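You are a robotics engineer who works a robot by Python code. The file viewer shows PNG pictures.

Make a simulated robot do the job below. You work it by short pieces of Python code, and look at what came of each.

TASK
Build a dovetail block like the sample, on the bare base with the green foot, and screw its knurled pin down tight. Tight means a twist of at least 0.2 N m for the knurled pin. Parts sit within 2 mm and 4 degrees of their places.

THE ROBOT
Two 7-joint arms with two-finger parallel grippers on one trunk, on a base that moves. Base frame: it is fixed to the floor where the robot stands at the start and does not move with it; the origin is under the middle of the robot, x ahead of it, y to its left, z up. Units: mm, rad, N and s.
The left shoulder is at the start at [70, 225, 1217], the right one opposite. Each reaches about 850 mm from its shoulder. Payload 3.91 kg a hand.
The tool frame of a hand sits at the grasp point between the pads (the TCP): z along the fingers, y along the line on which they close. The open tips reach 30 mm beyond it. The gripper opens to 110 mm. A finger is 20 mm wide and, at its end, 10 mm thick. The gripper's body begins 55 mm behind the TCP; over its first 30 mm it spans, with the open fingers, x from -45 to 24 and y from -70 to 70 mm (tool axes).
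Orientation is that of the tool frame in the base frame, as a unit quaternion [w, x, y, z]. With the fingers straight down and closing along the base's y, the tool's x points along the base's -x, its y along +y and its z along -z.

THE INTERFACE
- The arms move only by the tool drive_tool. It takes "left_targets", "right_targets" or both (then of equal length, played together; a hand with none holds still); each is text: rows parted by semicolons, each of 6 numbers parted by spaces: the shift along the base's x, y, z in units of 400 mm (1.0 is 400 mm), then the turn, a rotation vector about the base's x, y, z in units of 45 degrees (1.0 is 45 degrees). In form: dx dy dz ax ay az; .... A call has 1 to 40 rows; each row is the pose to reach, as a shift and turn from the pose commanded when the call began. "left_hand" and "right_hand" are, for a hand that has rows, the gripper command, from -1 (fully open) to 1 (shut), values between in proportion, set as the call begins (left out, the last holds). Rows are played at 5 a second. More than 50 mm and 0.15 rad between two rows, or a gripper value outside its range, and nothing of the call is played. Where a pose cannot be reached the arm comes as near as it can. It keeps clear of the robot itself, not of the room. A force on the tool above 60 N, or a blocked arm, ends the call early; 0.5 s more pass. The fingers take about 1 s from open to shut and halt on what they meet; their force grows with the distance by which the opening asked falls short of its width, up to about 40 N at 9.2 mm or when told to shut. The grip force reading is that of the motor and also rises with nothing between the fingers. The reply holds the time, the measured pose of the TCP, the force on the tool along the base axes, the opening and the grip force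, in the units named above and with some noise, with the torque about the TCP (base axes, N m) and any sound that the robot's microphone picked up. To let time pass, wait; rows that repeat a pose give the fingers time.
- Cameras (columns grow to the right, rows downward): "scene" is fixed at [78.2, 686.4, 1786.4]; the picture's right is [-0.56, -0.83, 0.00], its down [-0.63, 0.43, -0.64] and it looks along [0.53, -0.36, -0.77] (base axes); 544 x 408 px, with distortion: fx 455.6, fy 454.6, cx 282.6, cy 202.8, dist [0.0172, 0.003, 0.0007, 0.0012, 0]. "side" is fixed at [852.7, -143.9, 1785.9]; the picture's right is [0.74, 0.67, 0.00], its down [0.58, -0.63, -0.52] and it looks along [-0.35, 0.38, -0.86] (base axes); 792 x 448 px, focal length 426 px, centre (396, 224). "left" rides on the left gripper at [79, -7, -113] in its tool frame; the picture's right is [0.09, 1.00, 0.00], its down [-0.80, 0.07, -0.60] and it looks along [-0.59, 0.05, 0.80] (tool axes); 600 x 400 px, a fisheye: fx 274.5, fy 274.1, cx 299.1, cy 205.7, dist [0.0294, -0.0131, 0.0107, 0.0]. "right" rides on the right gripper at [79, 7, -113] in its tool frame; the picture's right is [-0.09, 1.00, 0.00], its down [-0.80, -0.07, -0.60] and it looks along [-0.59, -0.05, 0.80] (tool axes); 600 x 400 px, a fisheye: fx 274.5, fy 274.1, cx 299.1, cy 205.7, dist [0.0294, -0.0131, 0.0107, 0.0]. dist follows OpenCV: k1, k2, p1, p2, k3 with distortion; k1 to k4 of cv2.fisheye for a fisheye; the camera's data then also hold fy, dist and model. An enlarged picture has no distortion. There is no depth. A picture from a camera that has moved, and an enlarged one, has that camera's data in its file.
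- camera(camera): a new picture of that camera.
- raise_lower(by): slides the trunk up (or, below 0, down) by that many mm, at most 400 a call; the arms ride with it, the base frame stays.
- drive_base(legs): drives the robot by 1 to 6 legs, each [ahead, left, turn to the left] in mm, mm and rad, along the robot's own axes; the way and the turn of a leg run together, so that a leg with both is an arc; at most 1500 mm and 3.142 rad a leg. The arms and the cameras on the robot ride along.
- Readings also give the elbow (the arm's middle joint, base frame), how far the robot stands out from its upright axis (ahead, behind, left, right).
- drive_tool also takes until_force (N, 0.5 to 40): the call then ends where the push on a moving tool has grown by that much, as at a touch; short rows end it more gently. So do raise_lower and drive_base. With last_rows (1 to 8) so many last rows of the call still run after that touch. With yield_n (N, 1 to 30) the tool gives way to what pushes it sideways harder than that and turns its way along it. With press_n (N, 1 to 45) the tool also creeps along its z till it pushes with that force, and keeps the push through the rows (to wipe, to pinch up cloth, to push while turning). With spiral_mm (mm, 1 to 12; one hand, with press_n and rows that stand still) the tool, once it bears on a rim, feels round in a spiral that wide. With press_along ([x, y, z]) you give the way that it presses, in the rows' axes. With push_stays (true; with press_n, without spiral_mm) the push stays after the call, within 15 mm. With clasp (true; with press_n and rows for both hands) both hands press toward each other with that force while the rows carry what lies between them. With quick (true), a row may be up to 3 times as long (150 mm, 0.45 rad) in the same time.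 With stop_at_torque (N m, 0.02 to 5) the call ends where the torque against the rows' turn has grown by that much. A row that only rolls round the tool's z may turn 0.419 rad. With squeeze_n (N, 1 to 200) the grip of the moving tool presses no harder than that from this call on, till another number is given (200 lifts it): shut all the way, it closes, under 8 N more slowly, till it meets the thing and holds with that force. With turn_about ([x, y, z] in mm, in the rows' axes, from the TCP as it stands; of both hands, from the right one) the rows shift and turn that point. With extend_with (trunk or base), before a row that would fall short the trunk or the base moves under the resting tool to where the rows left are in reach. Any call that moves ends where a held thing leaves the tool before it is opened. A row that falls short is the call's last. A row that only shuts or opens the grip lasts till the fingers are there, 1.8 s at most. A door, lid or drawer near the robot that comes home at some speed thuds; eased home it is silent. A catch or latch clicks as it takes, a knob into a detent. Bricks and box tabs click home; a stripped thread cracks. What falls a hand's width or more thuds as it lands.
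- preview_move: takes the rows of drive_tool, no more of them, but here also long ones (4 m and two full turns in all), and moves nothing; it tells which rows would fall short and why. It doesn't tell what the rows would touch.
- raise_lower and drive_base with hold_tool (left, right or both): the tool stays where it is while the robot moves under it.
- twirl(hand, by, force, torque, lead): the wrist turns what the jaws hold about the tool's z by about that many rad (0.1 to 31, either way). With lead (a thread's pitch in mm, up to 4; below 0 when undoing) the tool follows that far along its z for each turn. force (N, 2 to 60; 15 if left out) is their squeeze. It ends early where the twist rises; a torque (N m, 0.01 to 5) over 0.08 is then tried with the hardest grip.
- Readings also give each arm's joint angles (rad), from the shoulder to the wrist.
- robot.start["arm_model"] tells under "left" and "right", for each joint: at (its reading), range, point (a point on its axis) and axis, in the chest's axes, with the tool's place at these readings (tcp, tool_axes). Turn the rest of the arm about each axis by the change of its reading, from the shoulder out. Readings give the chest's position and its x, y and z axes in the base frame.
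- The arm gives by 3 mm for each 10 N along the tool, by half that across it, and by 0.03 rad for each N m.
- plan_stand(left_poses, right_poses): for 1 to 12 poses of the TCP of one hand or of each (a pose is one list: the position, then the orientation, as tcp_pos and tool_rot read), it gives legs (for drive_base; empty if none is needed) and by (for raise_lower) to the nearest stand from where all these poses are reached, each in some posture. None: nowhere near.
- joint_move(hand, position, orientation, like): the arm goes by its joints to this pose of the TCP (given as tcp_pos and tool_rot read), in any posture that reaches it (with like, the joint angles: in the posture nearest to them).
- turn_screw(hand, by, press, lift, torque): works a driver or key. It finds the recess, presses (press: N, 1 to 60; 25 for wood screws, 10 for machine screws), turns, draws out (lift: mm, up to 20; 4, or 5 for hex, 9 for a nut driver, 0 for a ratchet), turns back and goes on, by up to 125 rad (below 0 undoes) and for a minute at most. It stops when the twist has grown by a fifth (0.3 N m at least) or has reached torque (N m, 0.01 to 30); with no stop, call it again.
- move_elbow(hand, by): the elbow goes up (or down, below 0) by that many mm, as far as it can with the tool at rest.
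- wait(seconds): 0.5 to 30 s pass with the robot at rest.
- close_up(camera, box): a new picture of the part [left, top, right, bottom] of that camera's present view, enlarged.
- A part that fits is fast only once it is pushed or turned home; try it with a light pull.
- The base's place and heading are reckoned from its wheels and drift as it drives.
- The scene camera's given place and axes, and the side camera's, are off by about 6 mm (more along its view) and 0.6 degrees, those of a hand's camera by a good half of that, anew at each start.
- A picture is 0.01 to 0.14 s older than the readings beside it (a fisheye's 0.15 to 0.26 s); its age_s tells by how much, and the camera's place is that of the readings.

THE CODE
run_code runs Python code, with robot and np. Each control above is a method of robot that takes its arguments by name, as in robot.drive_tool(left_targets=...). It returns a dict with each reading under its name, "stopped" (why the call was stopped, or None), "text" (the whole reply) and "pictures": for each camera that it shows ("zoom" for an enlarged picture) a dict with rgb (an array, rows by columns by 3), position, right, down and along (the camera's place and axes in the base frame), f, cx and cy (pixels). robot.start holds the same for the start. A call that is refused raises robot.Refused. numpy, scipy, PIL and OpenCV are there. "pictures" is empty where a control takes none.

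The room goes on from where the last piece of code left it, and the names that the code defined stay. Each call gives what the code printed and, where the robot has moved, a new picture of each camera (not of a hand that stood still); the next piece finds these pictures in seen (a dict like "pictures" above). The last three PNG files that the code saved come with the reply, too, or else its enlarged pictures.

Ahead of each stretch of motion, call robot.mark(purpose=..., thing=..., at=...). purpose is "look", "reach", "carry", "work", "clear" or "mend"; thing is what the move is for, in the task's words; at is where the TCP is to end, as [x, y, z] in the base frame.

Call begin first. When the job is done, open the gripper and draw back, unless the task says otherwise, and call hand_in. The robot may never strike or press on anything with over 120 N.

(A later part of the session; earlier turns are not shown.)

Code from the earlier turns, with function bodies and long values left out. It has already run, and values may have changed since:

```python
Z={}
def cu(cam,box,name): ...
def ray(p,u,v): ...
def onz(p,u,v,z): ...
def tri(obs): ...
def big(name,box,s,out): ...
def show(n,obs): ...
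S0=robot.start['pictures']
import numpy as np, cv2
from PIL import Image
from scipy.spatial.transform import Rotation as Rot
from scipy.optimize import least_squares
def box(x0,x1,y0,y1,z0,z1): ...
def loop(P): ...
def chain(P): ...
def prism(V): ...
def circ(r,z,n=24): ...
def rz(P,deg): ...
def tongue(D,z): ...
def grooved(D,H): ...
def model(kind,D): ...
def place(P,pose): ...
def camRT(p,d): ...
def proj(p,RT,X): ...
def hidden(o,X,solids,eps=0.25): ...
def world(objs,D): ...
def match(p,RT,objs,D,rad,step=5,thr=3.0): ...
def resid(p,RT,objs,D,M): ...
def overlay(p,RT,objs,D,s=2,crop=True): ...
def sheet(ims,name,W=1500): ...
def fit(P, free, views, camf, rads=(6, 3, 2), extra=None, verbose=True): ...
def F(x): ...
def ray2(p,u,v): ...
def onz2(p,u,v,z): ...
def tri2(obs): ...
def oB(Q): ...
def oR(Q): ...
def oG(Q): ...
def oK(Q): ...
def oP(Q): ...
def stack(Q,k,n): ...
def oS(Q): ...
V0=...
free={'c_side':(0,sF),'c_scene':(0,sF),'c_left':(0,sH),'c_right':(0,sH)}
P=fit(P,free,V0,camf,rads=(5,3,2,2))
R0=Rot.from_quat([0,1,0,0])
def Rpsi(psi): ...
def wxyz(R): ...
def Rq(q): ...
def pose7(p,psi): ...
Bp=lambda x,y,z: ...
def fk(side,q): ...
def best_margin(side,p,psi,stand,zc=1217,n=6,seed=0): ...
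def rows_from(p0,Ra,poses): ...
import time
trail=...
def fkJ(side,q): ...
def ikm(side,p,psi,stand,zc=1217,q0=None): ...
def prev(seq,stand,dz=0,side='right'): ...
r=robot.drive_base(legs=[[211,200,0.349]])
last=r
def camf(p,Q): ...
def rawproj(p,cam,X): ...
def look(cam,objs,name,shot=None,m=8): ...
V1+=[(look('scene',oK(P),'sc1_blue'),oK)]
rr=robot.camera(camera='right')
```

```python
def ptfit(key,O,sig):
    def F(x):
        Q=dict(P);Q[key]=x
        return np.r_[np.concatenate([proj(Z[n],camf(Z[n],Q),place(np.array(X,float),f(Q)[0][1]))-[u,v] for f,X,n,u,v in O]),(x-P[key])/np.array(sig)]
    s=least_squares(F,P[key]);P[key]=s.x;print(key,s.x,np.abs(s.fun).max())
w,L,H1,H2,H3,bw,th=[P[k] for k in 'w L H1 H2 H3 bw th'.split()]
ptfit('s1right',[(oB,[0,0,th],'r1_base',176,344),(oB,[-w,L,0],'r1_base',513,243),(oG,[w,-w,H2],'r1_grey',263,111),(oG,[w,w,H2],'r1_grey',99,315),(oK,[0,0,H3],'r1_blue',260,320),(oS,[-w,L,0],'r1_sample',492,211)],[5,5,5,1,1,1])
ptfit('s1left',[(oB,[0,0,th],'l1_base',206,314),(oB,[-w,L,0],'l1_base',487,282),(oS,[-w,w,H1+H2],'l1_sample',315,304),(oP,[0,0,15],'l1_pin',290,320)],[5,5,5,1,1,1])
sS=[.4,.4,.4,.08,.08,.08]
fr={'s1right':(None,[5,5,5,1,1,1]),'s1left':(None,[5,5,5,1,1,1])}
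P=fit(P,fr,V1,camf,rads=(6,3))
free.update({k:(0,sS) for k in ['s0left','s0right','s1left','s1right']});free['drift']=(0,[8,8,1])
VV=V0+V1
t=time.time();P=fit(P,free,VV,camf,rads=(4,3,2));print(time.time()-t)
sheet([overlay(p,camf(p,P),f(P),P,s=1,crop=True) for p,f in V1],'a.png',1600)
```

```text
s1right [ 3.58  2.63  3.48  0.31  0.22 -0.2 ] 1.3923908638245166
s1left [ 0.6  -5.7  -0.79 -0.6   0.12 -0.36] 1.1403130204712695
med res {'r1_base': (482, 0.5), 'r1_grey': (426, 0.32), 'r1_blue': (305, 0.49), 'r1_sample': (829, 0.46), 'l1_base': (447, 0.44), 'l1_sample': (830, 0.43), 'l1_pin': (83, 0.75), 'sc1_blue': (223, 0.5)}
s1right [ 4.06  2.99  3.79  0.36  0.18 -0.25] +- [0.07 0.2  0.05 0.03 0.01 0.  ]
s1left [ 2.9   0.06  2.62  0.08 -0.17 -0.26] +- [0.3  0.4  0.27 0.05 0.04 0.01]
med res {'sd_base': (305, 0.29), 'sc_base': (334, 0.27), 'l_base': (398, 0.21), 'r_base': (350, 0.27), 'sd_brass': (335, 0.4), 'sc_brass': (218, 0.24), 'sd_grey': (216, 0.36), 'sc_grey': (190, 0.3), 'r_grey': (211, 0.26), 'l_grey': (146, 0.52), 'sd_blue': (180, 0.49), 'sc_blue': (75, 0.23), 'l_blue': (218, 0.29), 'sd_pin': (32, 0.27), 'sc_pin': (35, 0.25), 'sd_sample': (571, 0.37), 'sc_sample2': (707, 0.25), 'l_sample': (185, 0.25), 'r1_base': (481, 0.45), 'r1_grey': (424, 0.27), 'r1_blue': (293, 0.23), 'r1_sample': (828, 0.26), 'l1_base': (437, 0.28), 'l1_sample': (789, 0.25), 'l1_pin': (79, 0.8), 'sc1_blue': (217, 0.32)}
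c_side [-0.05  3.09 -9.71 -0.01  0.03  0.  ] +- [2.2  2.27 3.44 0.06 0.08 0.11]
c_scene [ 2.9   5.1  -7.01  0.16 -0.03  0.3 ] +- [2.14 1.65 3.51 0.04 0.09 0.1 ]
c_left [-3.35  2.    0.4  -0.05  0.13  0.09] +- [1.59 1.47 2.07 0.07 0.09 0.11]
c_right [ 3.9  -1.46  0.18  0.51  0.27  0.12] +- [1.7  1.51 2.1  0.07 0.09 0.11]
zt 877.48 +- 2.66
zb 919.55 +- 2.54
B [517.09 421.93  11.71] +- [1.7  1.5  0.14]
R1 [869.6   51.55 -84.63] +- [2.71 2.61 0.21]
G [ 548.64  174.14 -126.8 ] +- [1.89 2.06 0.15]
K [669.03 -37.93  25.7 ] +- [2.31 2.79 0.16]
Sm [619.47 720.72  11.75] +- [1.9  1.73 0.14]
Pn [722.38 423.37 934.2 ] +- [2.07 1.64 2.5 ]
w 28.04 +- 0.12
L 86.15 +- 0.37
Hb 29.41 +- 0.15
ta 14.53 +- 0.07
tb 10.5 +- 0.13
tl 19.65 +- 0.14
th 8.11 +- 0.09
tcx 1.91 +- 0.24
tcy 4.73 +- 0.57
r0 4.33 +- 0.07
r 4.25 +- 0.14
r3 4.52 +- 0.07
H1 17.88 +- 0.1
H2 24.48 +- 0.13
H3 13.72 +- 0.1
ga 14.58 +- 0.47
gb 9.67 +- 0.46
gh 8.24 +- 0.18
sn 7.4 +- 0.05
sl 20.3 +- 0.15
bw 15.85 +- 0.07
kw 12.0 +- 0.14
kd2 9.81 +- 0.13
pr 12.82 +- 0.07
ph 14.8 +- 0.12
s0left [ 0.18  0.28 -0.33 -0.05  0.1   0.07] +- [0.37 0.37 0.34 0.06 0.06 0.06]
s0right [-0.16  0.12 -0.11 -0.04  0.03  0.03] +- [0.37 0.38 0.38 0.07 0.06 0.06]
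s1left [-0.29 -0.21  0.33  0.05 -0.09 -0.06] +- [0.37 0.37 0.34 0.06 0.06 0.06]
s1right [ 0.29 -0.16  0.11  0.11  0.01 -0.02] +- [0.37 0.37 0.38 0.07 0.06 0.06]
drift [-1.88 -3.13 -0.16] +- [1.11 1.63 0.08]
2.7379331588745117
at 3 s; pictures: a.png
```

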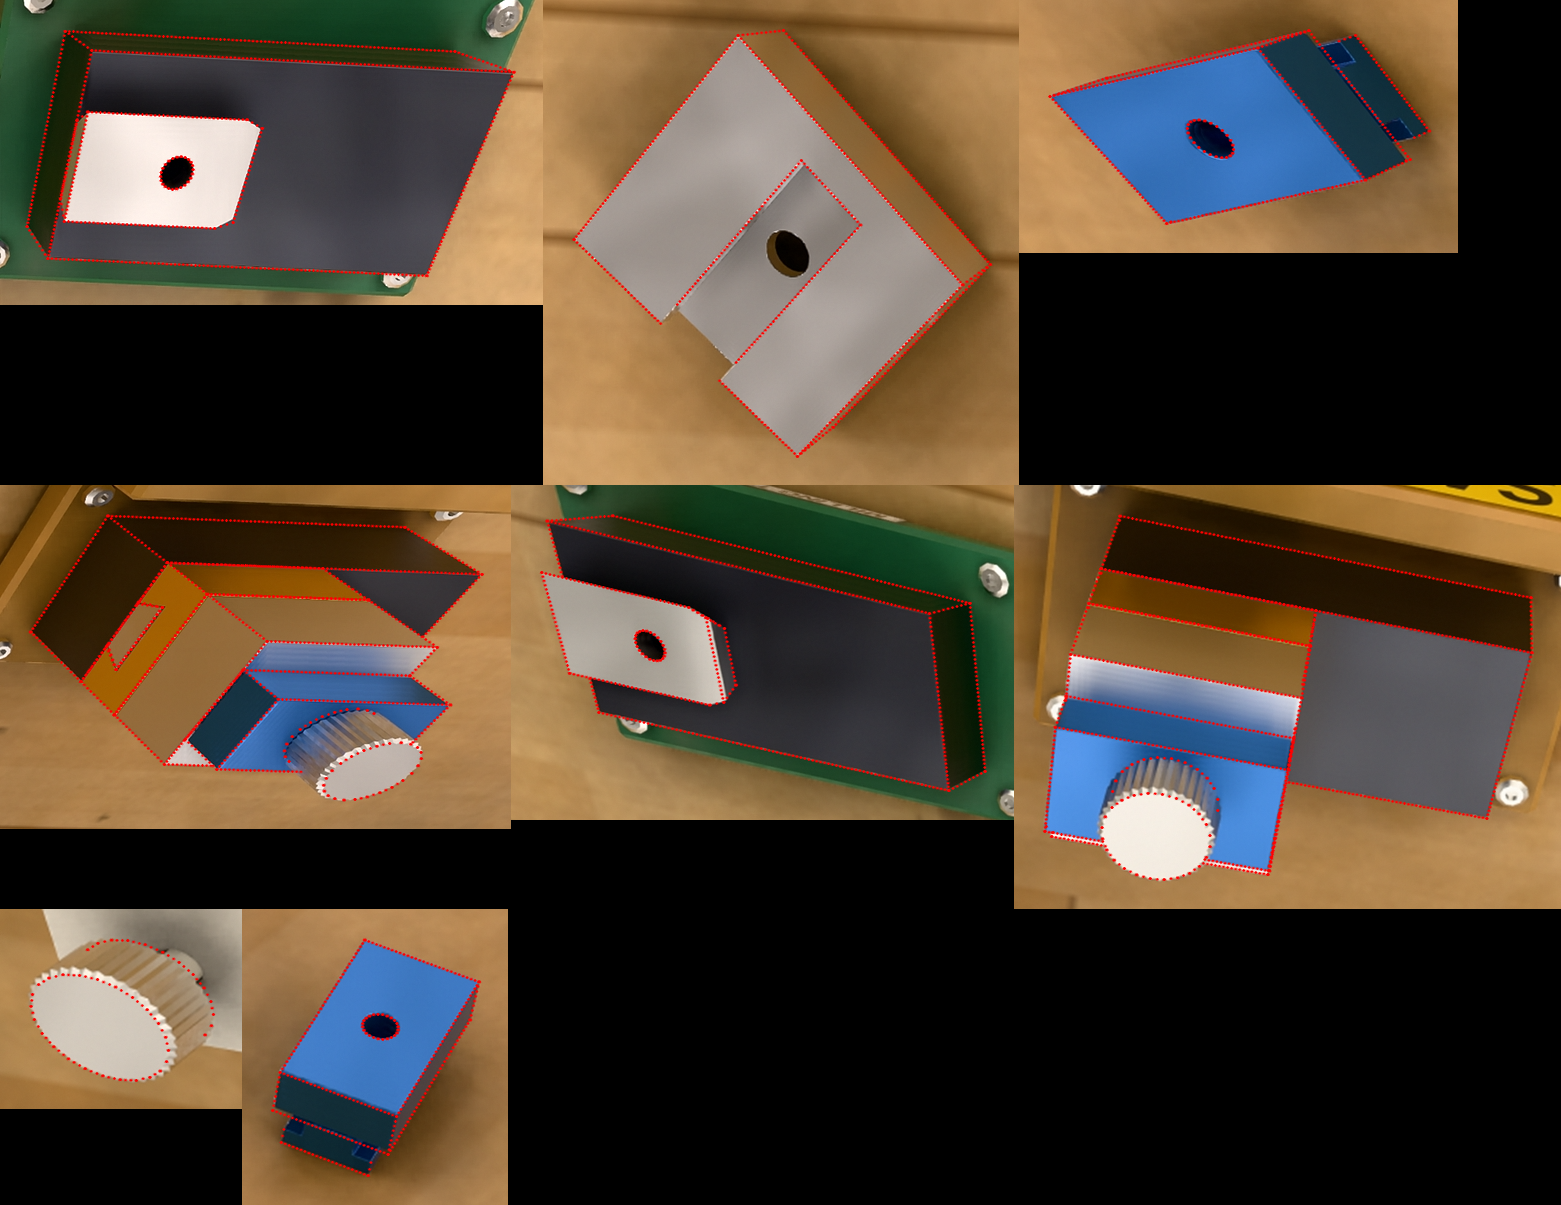

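```python
for a,b in [((707,390),(233,42)),((707,390),(231,52))]:
    X,e=tri([(S0['side'],*a),(S0['scene'],*b)]);print(X,e,X[:2]@[.978,.205])
cmd=dict(p=np.array(last['right_tcp_pos'],float),R=Rq(last['right_tool_rot']))
def psi_of(R): return np.degrees((R*R0.inv()).as_euler('ZYX'))[0]
def tilt_of(R):
    z=-R.as_matrix()[:,2];return np.degrees(np.cross([0,0,1],z))[:2]
def rep(r):
    global last
    last=r;R=Rq(r['right_tool_rot'])
    print('t',r['time_s'],'stop',r['stopped'],'| tcp',r['right_tcp_pos'],'cmd',cmd['p'],'psi %.2f'%psi_of(R),'tilt',tilt_of(R),'| F',r['right_contact_force'],'T',r['right_torque'],'w',r['right_width'],'g',r['right_grasp_force'],'\n  q',r['right_joint angles'],'chest',r['chest position'])
    known=('time_s','left_','right_tcp','right_tool','right_contact_force','right_torque','right_width','right_grasp','right_joint','right_elbow','trunk','robot x','stands','chest')
    ex=[l for l in r['text'].split('\n') if not l.startswith(known)]
    if ex: print('  ',ex)
def gw(width): return 1-2*width/110
def path_rows(ctrl,dpsi=0,fix=None,step=40,astep=0.14,nmin=3,hold=0):
    # Bezier from the commanded place through the control points, eased at both ends
    from math import comb
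    C=np.array([cmd['p']]+[np.array(c,float) for c in ctrl]);k=len(C)-1;u=np.linspace(0,1,400)
    B=sum(comb(k,i)*(u**i*(1-u)**(k-i))[:,None]*C[i] for i in range(k+1));s=np.r_[0,np.cumsum(np.linalg.norm(np.diff(B,axis=0),axis=1))]+u*1e-6
    fix=np.zeros(3) if fix is None else np.array(fix,float)
    for n in range(nmin,41):
        v=np.minimum(1,np.minimum(np.arange(1,n+1),np.arange(n,0,-1))/3.);f=np.cumsum(v)/v.sum()
        if v.max()/v.sum()*s[-1]<=step and v.max()/v.sum()*abs(np.radians(dpsi))<=astep: break
    out=[]
    for x in f:
        p=np.array([np.interp(x*s[-1],s,B[:,j]) for j in range(3)]);Rr=Rot.from_rotvec(np.radians(fix)*x)*Rot.from_euler('z',dpsi*x,degrees=True);rv=Rr.as_rotvec()
        if abs(dpsi*x)>90 and rv[2]*dpsi<0: rv=rv*(1-2*np.pi/np.linalg.norm(rv))
        out.append(np.r_[(p-cmd['p'])/400,np.degrees(rv)/45])
    out+=[out[-1]]*hold
    return '; '.join(' '.join('%.6f'%v for v in o) for o in out),p,Rr*cmd['R']
def move(ctrl,dpsi=0,fix=None,step=40,astep=0.14,nmin=3,hold=0,check=True,**kw):
    rows,p,R=path_rows(ctrl,dpsi,fix,step,astep,nmin,hold)
    if check:
        t=robot.preview_move(right_targets=rows)['text']
        if 'every row is in reach' not in t: print('NOT MOVED',t);raise RuntimeError(t)
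    r=robot.drive_tool(right_targets=rows,**kw)
    if r['stopped'] or 'press_n' in kw or 'yield_n' in kw: cmd['p']=np.array(r['right_tcp_pos'],float);cmd['R']=Rq(r['right_tool_rot'])
    else: cmd['p']=p;cmd['R']=R
    rep(r);return r
print(psi_of(cmd['R']),tilt_of(cmd['R']))
tg=[P['R1'][0],P['R1'][1],P['zt']+85]
rows,p,R=path_rows([[800,110,1110],tg],dpsi=P['R1'][2]-90-psi_of(cmd['R']))
print(len(rows.split(';')),robot.preview_move(right_targets=rows)['text'])
```

```text
[1071.79  200.43 1160.6 ] [30.76 30.76] 1089.2952823825844
[1076.75  210.75 1136.27] [35.85 35.85] 1096.2631630790504
19.451772611454558 [-0.15  0.21]
27 every row is in reach
at 3 s; pictures: scene, side
```

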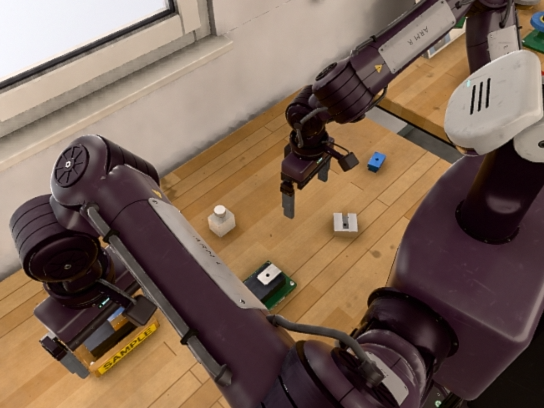

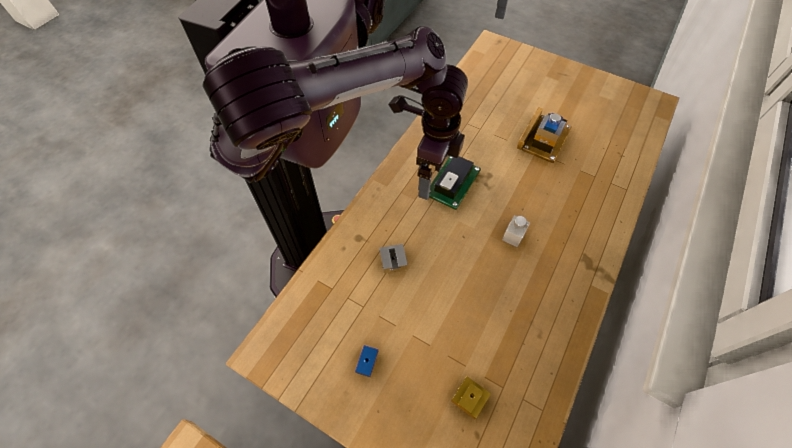

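```python
robot.mark(purpose='reach',thing='brass slider of the dovetail block',at=[P['R1'][0],P['R1'][1],P['zt']+33])
r=move([[800,110,1110],tg],dpsi=P['R1'][2]-90-psi_of(cmd['R']),right_hand=gw(84))
z=look('right',oR(P),'r2_brass','s2right',m=12)
print(z['position'])
sheet([overlay(z,camf(z,P),oR(P),P,s=1,crop=False)],'a.png')
```

```text
t 9.1 stop None | tcp [867.6, 50.5, 965.0] cmd [869.6   51.55 962.48] psi -174.50 tilt [ 0.12 -0.11] | F [-0.3, -0.5, 0.3] T [-0.01, 0.0, 0.02] w 84.1 g 0.0 
  q [1.948, 0.679, -2.342, 1.061, -1.237, 0.506, -0.972] chest [179.3, 233.8, 1216.1]
   ["right joints allow a turn about the tool's z of: [4.014, -2.094]"]
[ 944.7   51.2 1078.4]
at 9 s; pictures: scene, right, side, a.png
```

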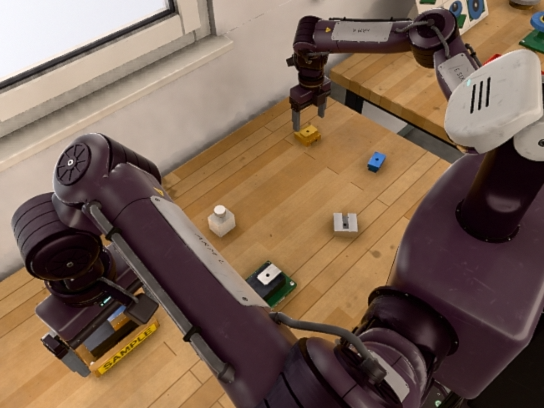

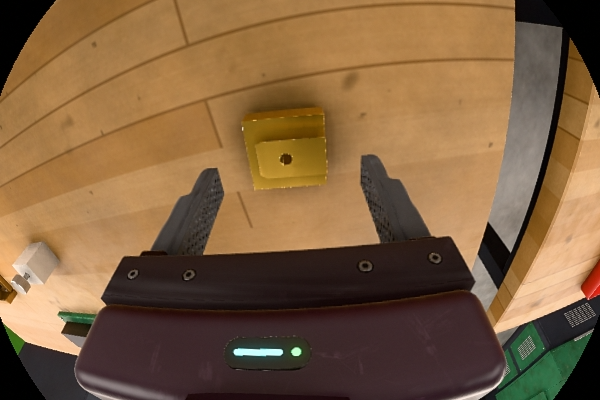

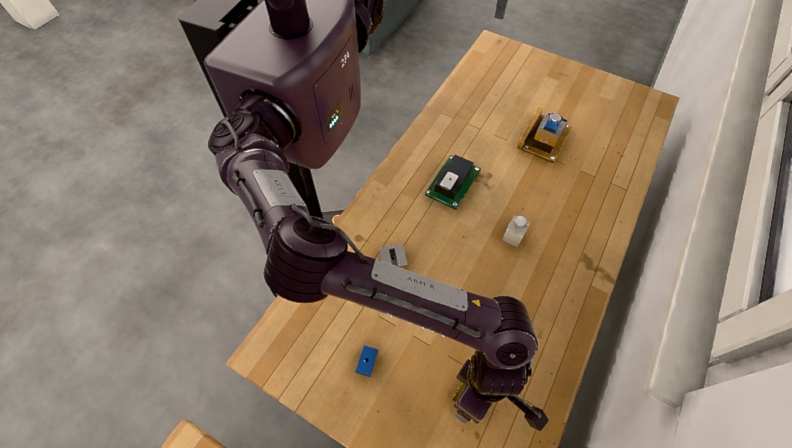

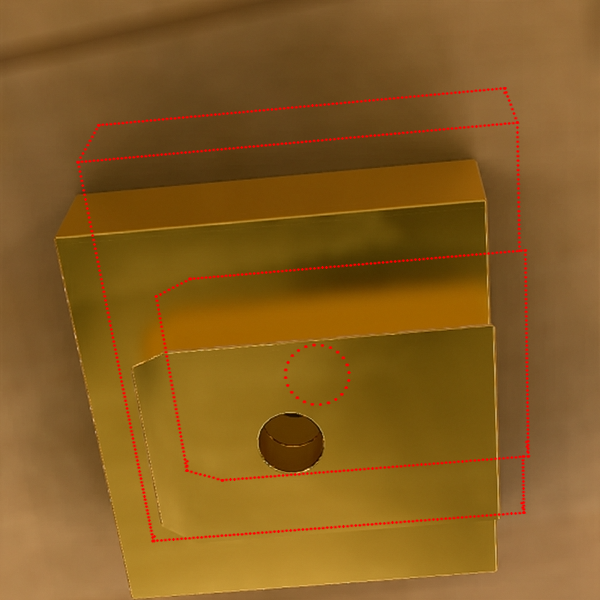

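```python
w,L,H1,H2,H3,bw,th=[P[k] for k in 'w L H1 H2 H3 bw th'.split()]
ptfit('s2right',[(oR,[0,0,H1+th],'r2_brass',291,442),(oR,[-w,w,H1],'r2_brass',55,239),(oR,[w,w,H1],'r2_brass',486,200),(oR,[w,-w,H1],'r2_brass',497,571),(oR,[-w,-w,H1],'r2_brass',132,598),(oR,[w,w,0],'r2_brass',475,159)],[5,5,5,.5,.5,.5])
V2=[(look('right',oR(P),'r2_brassb','s2right',m=24),oR)]
print(V2[0][0]['position'],[robot.camera(camera='right')['pictures']['right']['position'] for i in range(3)],seen['right']['position'])
P=fit(P,{'s2right':(None,[5,5,5,1,1,1])},V2,camf,rads=(6,3))
free['s2right']=(0,sS)
for k in ['s0left','s0right','s1left','s1right','s2right']: free[k]=(0,[.8,.8,.8,.1,.1,.1])
free['c_left']=free['c_right']=(0,[3,3,4,.3,.3,.3]);free['c_side']=free['c_scene']=(0,[5,5,8,.5,.5,.5])
VV=V0+V1+V2
P=fit(P,free,VV,camf,rads=(4,3,2))
sheet([overlay(p,camf(p,P),f(P),P,s=2,crop=True) for p,f in V2],'a.png',1600)
```

```text
s2right [ 2.98 -8.91 -3.63 -0.12  0.17  0.13] 1.7820081779060128
[ 944.7   51.2 1078.4] [array([ 944.7,   51.2, 1078.4]), array([ 944.7,   51.2, 1078.4]), array([ 944.7,   51.2, 1078.4])] [ 944.7   51.2 1078.4]
med res {'r2_brassb': (457, 0.33)}
s2right [  1.69 -11.26  -3.45  -0.74   0.52   0.27] +- [0.88 0.42 0.18 0.12 0.24 0.11]
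med res {'sd_base': (305, 0.27), 'sc_base': (335, 0.25), 'l_base': (398, 0.21), 'r_base': (349, 0.27), 'sd_brass': (334, 0.32), 'sc_brass': (218, 0.26), 'sd_grey': (216, 0.33), 'sc_grey': (191, 0.27), 'r_grey': (215, 0.2), 'l_grey': (146, 0.47), 'sd_blue': (180, 0.5), 'sc_blue': (75, 0.24), 'l_blue': (219, 0.3), 'sd_pin': (32, 0.32), 'sc_pin': (35, 0.26), 'sd_sample': (570, 0.45), 'sc_sample2': (707, 0.23), 'l_sample': (185, 0.25), 'r1_base': (481, 0.46), 'r1_grey': (424, 0.27), 'r1_blue': (293, 0.22), 'r1_sample': (829, 0.27), 'l1_base': (437, 0.29), 'l1_sample': (791, 0.26), 'l1_pin': (78, 0.62), 'sc1_blue': (218, 0.33), 'r2_brassb': (457, 0.37)}
c_side [-2.85  0.62 -3.88  0.03  0.04  0.09] +- [1.76 1.87 2.59 0.07 0.09 0.13]
c_scene [ 5.28  4.91 -2.12  0.18  0.04  0.36] +- [2.53 2.04 3.49 0.04 0.1  0.11]
c_left [-4.84  1.41 -0.53 -0.03  0.07  0.16] +- [1.85 1.76 2.17 0.08 0.11 0.13]
c_right [ 5.23 -2.38 -1.71  0.5   0.24  0.19] +- [0.85 1.58 1.88 0.08 0.11 0.13]
zt 881.96 +- 2.53
zb 923.67 +- 2.47
B [514.63 421.68  11.61] +- [0.98 0.95 0.15]
R1 [863.49  53.75 -84.81] +- [0.86 0.84 0.17]
G [ 545.49  175.9  -126.9 ] +- [0.75 0.71 0.16]
K [664.5  -34.62  25.6 ] +- [0.86 0.96 0.17]
Sm [616.65 717.64  11.65] +- [1.44 1.64 0.15]
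Pn [718.21 422.68 938.09] +- [0.8  0.87 2.46]
w 27.82 +- 0.09
L 85.41 +- 0.27
Hb 29.15 +- 0.12
ta 14.36 +- 0.06
tb 10.4 +- 0.13
tl 19.49 +- 0.1
th 8.03 +- 0.08
tcx 1.89 +- 0.19
tcy 4.83 +- 0.5
r0 4.29 +- 0.07
r 4.36 +- 0.08
r3 4.49 +- 0.07
H1 17.77 +- 0.09
H2 24.18 +- 0.1
H3 13.63 +- 0.09
ga 14.4 +- 0.46
gb 9.61 +- 0.43
gh 8.21 +- 0.18
sn 7.35 +- 0.05
sl 20.14 +- 0.13
bw 15.72 +- 0.05
kw 11.9 +- 0.14
kd2 9.67 +- 0.12
pr 12.71 +- 0.06
ph 14.66 +- 0.11
s0left [ 0.18  0.5  -0.45 -0.04  0.11  0.07] +- [0.7  0.69 0.64 0.08 0.08 0.08]
s0right [-0.07  0.34 -0.34 -0.05  0.04  0.04] +- [0.7  0.7  0.71 0.08 0.08 0.08]
s1left [-0.52 -0.4   0.43  0.04 -0.1  -0.05] +- [0.7  0.69 0.64 0.08 0.08 0.08]
s1right [ 0.5   0.12 -0.37  0.12 -0.03 -0.01] +- [0.7  0.67 0.63 0.08 0.08 0.07]
drift [-1.58 -0.83 -0.17] +- [1.43 1.62 0.1 ]
s2right [-0.06 -0.63  0.65 -0.01  0.02 -0.  ] +- [0.79 0.74 0.67 0.09 0.09 0.09]
at 9 s; pictures: a.png
```

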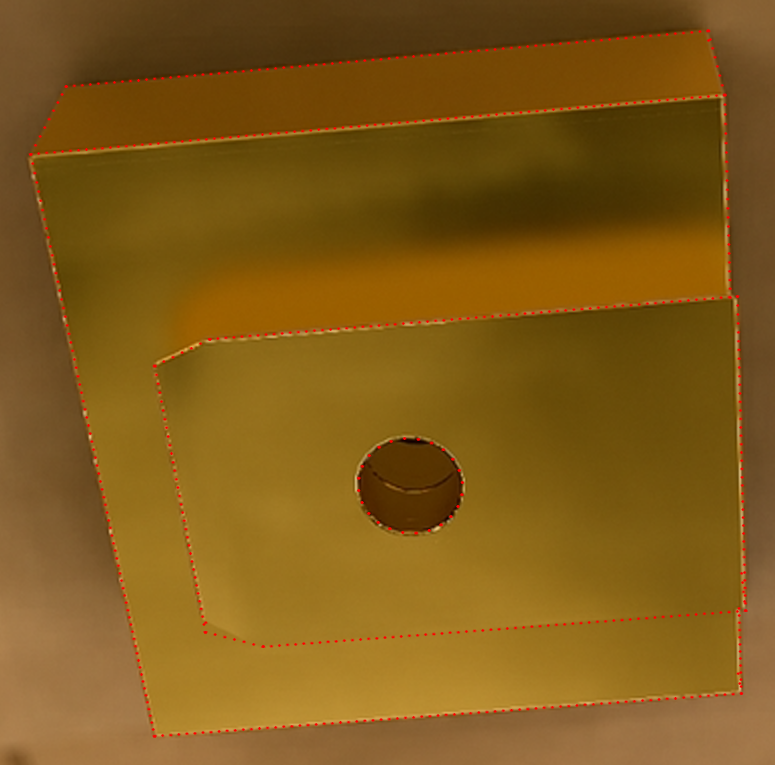

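```python
def zoom(cam,box,name,shot=None):
    z=dict(robot.close_up(camera=cam,box=box)['pictures']['zoom']);z.update(name=name,cam=cam);Z[name]=z
    if shot: z['shot']=shot;P.setdefault(shot,np.zeros(6))
    return z
a=zoom('right',[185,150,245,210],'r2_fl','s2right');b=zoom('right',[340,138,400,198],'r2_fr','s2right');c=zoom('scene',[275,98,345,150],'sc2_f')
Image.fromarray(a['rgb']).save('a.png');Image.fromarray(b['rgb']).save('b.png');Image.fromarray(c['rgb']).resize((1088,820),Image.BICUBIC).save('c.png')
```

```text
at 9 s; pictures: a.png, b.png, c.png
```

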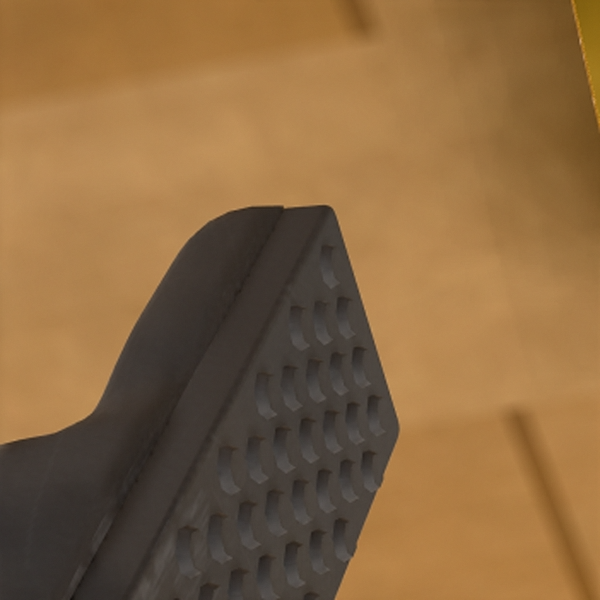

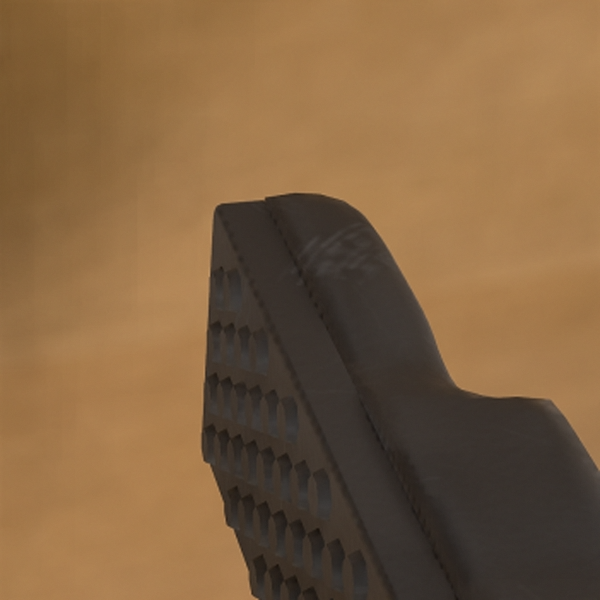

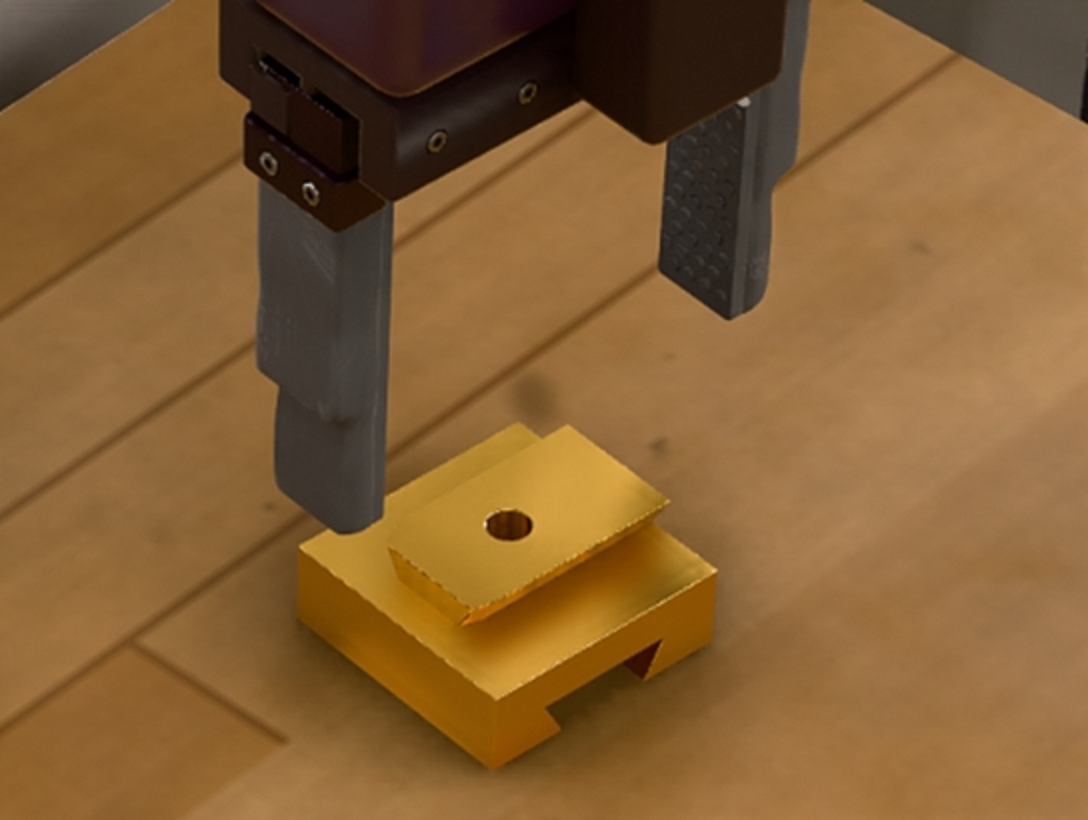

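```python
al=np.radians(36.6);s5,c5=np.sin(np.radians(5)),np.cos(np.radians(5))
Rm=np.c_[[-s5,c5,0],[-np.cos(al)*c5,-np.cos(al)*s5,-np.sin(al)],[-np.sin(al)*c5,-np.sin(al)*s5,np.cos(al)]];tm=np.array([79,7,-113.])
def toolpose(p,Q=None):
    d=np.zeros(6) if Q is None else Q[p['shot']]
    R,o=camRT(p,d);Rt=R@Rm.T;return Rt,o-Rt@tm
for n in ['r_base','r1_base','r2_fl']:
    Rt,t=toolpose(Z[n]);print(n,t,psi_of(Rot.from_matrix(Rt)),tilt_of(Rot.from_matrix(Rt)))
Rt,t=toolpose(Z['r2_fl'],P)
FT=[('r2_fl',332,204,1,-1),('r2_fl',401,431,-1,-1),('r2_fr',215,204,1,1),('r2_fr',202,444,-1,1),('sc2_f',729/2-.25,322/2-.25,-1,1),('sc2_f',659/2-.25,270/2-.25,1,1)]
for n,u,v,sx,sy in FT:
    o,d=ray2(Z[n],u,v);o=Rt.T@(o-t);d=Rt.T@d;print(n,'at y',o+d*(sy*42-o[1])/d[1],'at z',o+d*(30-o[2])/d[2])
P['fing']=np.array([10.,42.,30.])
def extra(Q):
    Rt,t=toolpose(Z['r2_fl'],Q);f=Q['fing']
    return np.concatenate([(proj(Z[n],camf(Z[n],Q),Rt@np.array([sx*f[0],sy*f[1],f[2]])+t)-[u,v])/(3 if n[0]=='r' else 1) for n,u,v,sx,sy in FT])
free['fing']=([10,42,30],[.5,.25,.4])
P=fit(P,free,VV,camf,rads=(3,2),extra=extra);print(extra(P))
```

```text
r_base [ 372.07  -52.78 1114.71] -0.024519830168893808 [-0.02  0.21]
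r1_base [ 545.37  304.73 1115.03] 19.30845007240721 [-0.19  0.15]
r2_fl [865.51  51.05 965.31] -174.60667264997784 [ 0.16 -0.06]
r2_fl at y [ 10.73 -42.    29.05] at z [ 10.26 -42.37  30.  ]
r2_fl at y [ -8.77 -42.    29.16] at z [ -9.3  -42.32  30.  ]
r2_fr at y [13.68 42.   23.41] at z [10.4  43.43 30.  ]
r2_fr at y [-5.02 42.   23.42] at z [-9.19 43.43 30.  ]
sc2_f at y [-11.31  42.    26.32] at z [-8.17 45.26 30.  ]
sc2_f at y [ 7.79 42.   25.97] at z [11.31 45.57 30.  ]
med res {'sd_base': (306, 0.25), 'sc_base': (335, 0.26), 'l_base': (398, 0.19), 'r_base': (350, 0.27), 'sd_brass': (334, 0.33), 'sc_brass': (216, 0.6), 'sd_grey': (215, 0.35), 'sc_grey': (191, 0.28), 'r_grey': (215, 0.21), 'l_grey': (146, 0.49), 'sd_blue': (180, 0.41), 'sc_blue': (75, 0.23), 'l_blue': (219, 0.29), 'sd_pin': (30, 0.44), 'sc_pin': (35, 0.26), 'sd_sample': (571, 0.43), 'sc_sample2': (706, 0.25), 'l_sample': (185, 0.25), 'r1_base': (481, 0.35), 'r1_grey': (423, 0.25), 'r1_blue': (293, 0.24), 'r1_sample': (829, 0.26), 'l1_base': (437, 0.29), 'l1_sample': (791, 0.26), 'l1_pin': (78, 0.65), 'sc1_blue': (216, 0.29), 'r2_brassb': (457, 0.23)}
c_side [-3.94  3.69  0.4   0.12  0.05  0.11] +- [1.61 1.44 1.78 0.07 0.08 0.1 ]
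c_scene [6.5  3.63 2.91 0.11 0.05 0.34] +- [1.75 1.16 2.26 0.04 0.08 0.09]
c_left [-6.89  0.98  1.67 -0.    0.08  0.15] +- [1.24 1.1  1.17 0.08 0.09 0.1 ]
c_right [ 4.64 -2.    0.37  0.55  0.23  0.19] +- [0.29 0.34 0.55 0.08 0.09 0.08]
zt 881.56 +- 0.77
zb 923.06 +- 0.76
B [515.59 421.13  11.63] +- [0.73 0.74 0.1 ]
R1 [862.91  54.47 -84.77] +- [0.71 0.71 0.13]
G [ 546.38  176.26 -126.88] +- [0.61 0.6  0.11]
K [664.94 -33.35  25.61] +- [0.69 0.75 0.13]
Sm [617.15 716.06  11.66] +- [1.01 1.15 0.1 ]
Pn [718.58 422.1  937.17] +- [0.69 0.72 0.78]
w 27.71 +- 0.06
L 85.11 +- 0.18
Hb 29.06 +- 0.1
ta 14.31 +- 0.04
tb 10.38 +- 0.12
tl 19.4 +- 0.08
th 8.01 +- 0.08
tcx 1.93 +- 0.2
tcy 4.62 +- 0.47
r0 4.27 +- 0.07
r 4.35 +- 0.07
r3 4.47 +- 0.07
H1 17.71 +- 0.08
H2 24.08 +- 0.09
H3 13.61 +- 0.08
ga 14.28 +- 0.46
gb 9.55 +- 0.42
gh 8.17 +- 0.18
sn 7.32 +- 0.04
sl 20.04 +- 0.12
bw 15.65 +- 0.04
kw 11.83 +- 0.14
kd2 9.57 +- 0.12
pr 12.65 +- 0.05
ph 14.61 +- 0.11
s0left [ 0.09  0.5  -0.39 -0.04  0.1   0.07] +- [0.69 0.69 0.63 0.08 0.08 0.08]
s0right [ 0.14  0.25 -0.39 -0.06  0.05  0.02] +- [0.68 0.69 0.71 0.08 0.08 0.08]
s1left [-0.58 -0.43  0.45  0.04 -0.1  -0.05] +- [0.7  0.69 0.63 0.08 0.08 0.08]
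s1right [ 0.63 -0.24 -0.36  0.1   0.01 -0.02] +- [0.62 0.59 0.6  0.07 0.07 0.07]
drift [-0.81  0.74 -0.16] +- [1.11 1.15 0.09]
s2right [-0.04 -0.58  0.14  0.04 -0.02  0.02] +- [0.69 0.71 0.57 0.08 0.09 0.09]
fing [ 9.7  42.43 29.94] +- [0.11 0.14 0.39]
[ 0.42 -0.09  0.26  0.15  0.41  0.51  0.42  0.53 -1.23  0.46 -1.81  0.67]
at 9 s; pictures: none, as the robot has not moved
```

```python
Rt,t=toolpose(Z['r2_fl'],P);print(t)
cmd['p']=t.copy();cmd['R']=Rot.from_matrix(Rt)
g=[P['R1'][0],P['R1'][1],P['zt']+33.5]
r=move([[g[0],g[1],945],g],dpsi=P['R1'][2]-90-psi_of(cmd['R']),fix=[-0.15,0.08,0],step=20)
def grip(val,**kw):
    r=robot.drive_tool(right_targets='0 0 0 0 0 0',right_hand=val,**kw);rep(r);return r
if not r['stopped'] and abs(r['right_contact_force'][2])<4: r=grip(1)
```

```text
[865.97  51.15 964.8 ]
t 10.4 stop None | tcp [863.6, 55.7, 915.9] cmd [862.91  54.47 915.06] psi -174.50 tilt [0.11 0.01] | F [-0.8, 0.4, 0.2] T [-0.02, -0.02, -0.01] w 84.1 g 0.0 
  q [1.822, 0.693, -2.267, 1.049, -1.187, 0.428, -0.956] chest [179.4, 233.7, 1215.6]
   ["right joints allow a turn about the tool's z of: [4.189, -2.094]"]
t 11.6 stop None | tcp [864.7, 54.7, 916.4] cmd [862.91  54.47 915.06] psi -174.84 tilt [0.1  0.23] | F [0.6, 0.7, -0.4] T [0.0, 0.03, 0.0] w 55.6 g 40.2 
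  q [1.822, 0.691, -2.267, 1.042, -1.19, 0.431, -0.953] chest [179.2, 233.7, 1215.6]
   ['right_mean force: [-0.22, -0.15, 0.05]', "right joints allow a turn about the tool's z of: [4.189, -2.094]"]
at 12 s; pictures: scene, right, side
```

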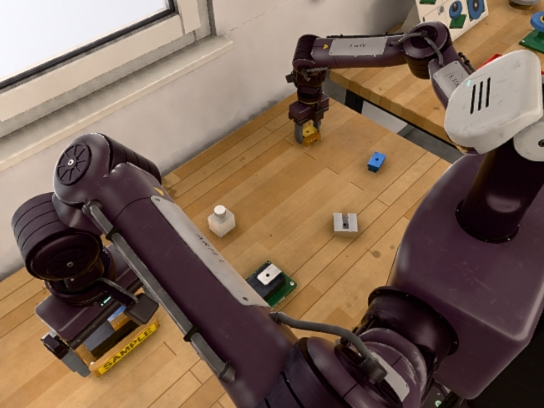

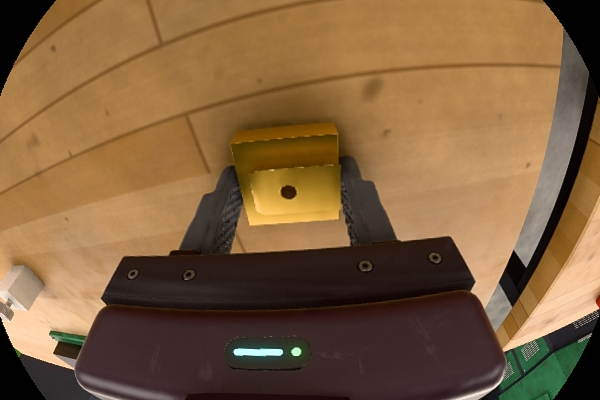

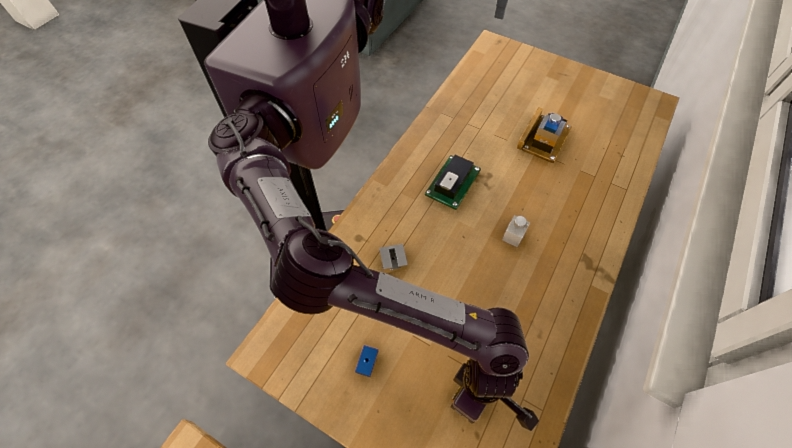

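```python
P['h3']=np.array([P['R1'][0],P['R1'][1],P['zt'],P['R1'][2],0,0])
oH=lambda kind,key:(lambda Q:[(kind,Q[key])])
z=look('right',oH('brass','h3')(P),'r3','s3right',m=14)
P=fit(P,{'h3':(None,[3,3,3,2,1,1])},[(z,oH('brass','h3'))],camf,rads=(16,10,5,3,2))
def inhand(z,key):
    Rt,t=toolpose(z,P);h=P[key];print('tool',t,'psi %.2f'%psi_of(Rot.from_matrix(Rt)),tilt_of(Rot.from_matrix(Rt)),'part in tool',Rt.T@(h[:3]-t),'dyaw %.2f'%(h[3]-psi_of(Rot.from_matrix(Rt))));return Rt.T@(h[:3]-t)
ih=inhand(z,'h3')
sheet([overlay(z,camf(z,P),oH('brass','h3')(P),P,s=2)],'a.png')
robot.mark(purpose='carry',thing='brass slider of the dovetail block',at=list(Bp(0,54,34)))
tg=Bp(0,54,34+13)
r=move([cmd['p']+[0,0,130],tg+[0,0,110],tg],dpsi=P['B'][2]-90-psi_of(cmd['R']),fix=[0.1,-0.1,0])
```

```text
med res {'r3': (246, 0.25)}
h3 [856.9   54.26 876.74 -85.09   0.64  -0.28] +- [0.1  0.09 0.15 0.14 0.26 0.46]
tool [863.8   54.38 913.94] psi -174.96 [0.02 0.1 ] part in tool [-6.82 -0.47 37.21] dyaw 89.87
t 16.4 stop None | tcp [505.4, 472.8, 970.3] cmd [504.71 474.03 970.06] psi -78.39 tilt [-0.23 -0.11] | F [0.7, 0.2, -5.3] T [-0.04, -0.01, 0.01] w 55.6 g 39.8 
  q [2.019, -0.176, -1.95, 1.581, -1.107, 0.431, -1.23] chest [178.4, 237.4, 1216.7]
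   ["right joints allow a turn about the tool's z of: [4.363, -1.745]"]
at 16 s; pictures: scene, right, side, a.png
```

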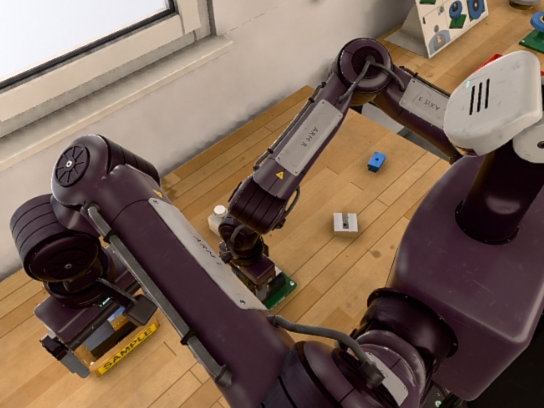

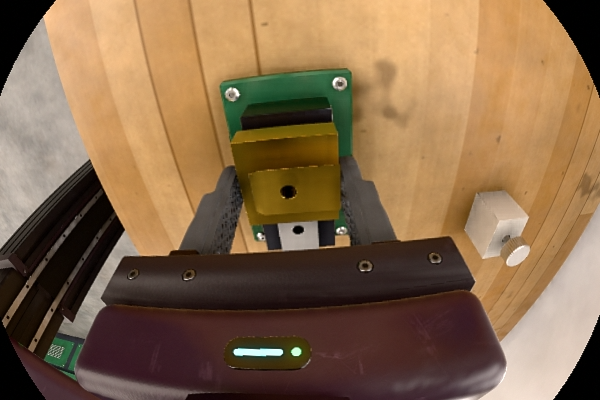

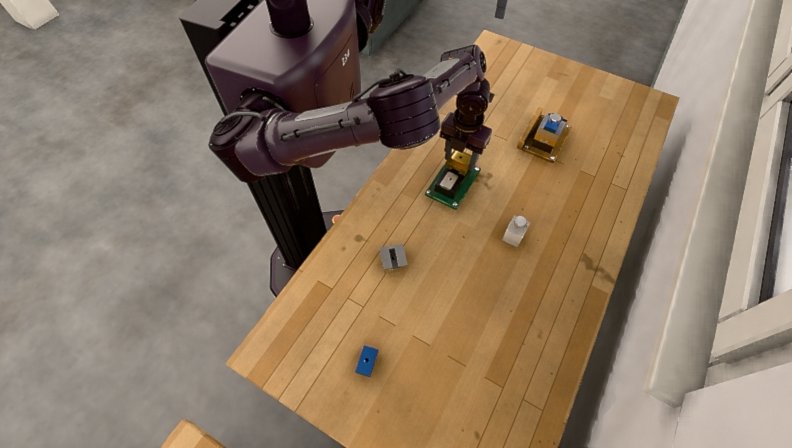

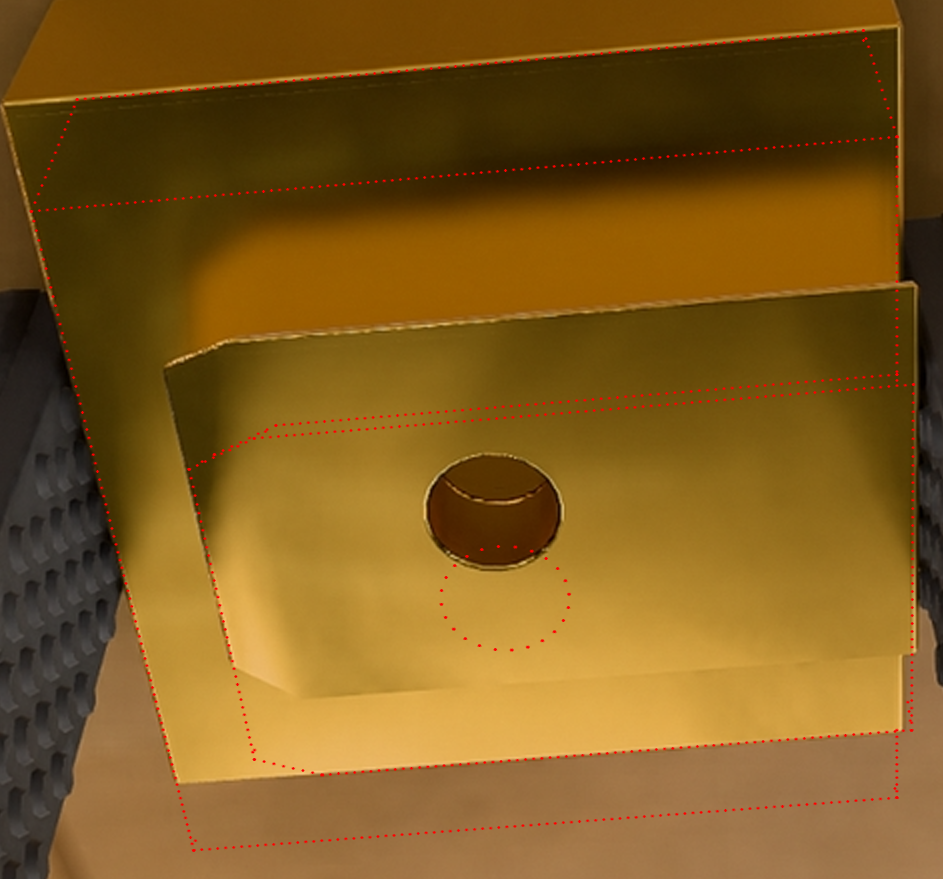

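```python
z=zoom('right',[205,80,375,255],'r4','s4right')
Rt,t=toolpose(z);print(t,psi_of(Rot.from_matrix(Rt)),tilt_of(Rot.from_matrix(Rt)))
P['h4']=np.r_[t+Rt@[-0.5,0,33.3],psi_of(Rot.from_matrix(Rt))+90,0,0]
o4=lambda Q:oB(Q)+[('brass',Q['h4'])]
s=look('side',o4(P),'sd4',m=10);l=look('left',o4(P),'l4','s4left',m=10);pz=look('right',oP(P),'r4_pin','s4right',m=25)
sheet([overlay(z,camf(z,P),o4(P),P,s=2,crop=False)],'a.png')
sheet([overlay(p,camf(p,P),o4(P),P,s=2) for p in (s,l)],'b.png',1800)
sheet([overlay(pz,camf(pz,P),oP(P),P,s=1,crop=False)],'c.png')
```

```text
[505.22 474.18 969.21] -78.47857898987479 [-0.06 -0.2 ]
at 16 s; pictures: a.png, b.png, c.png
```

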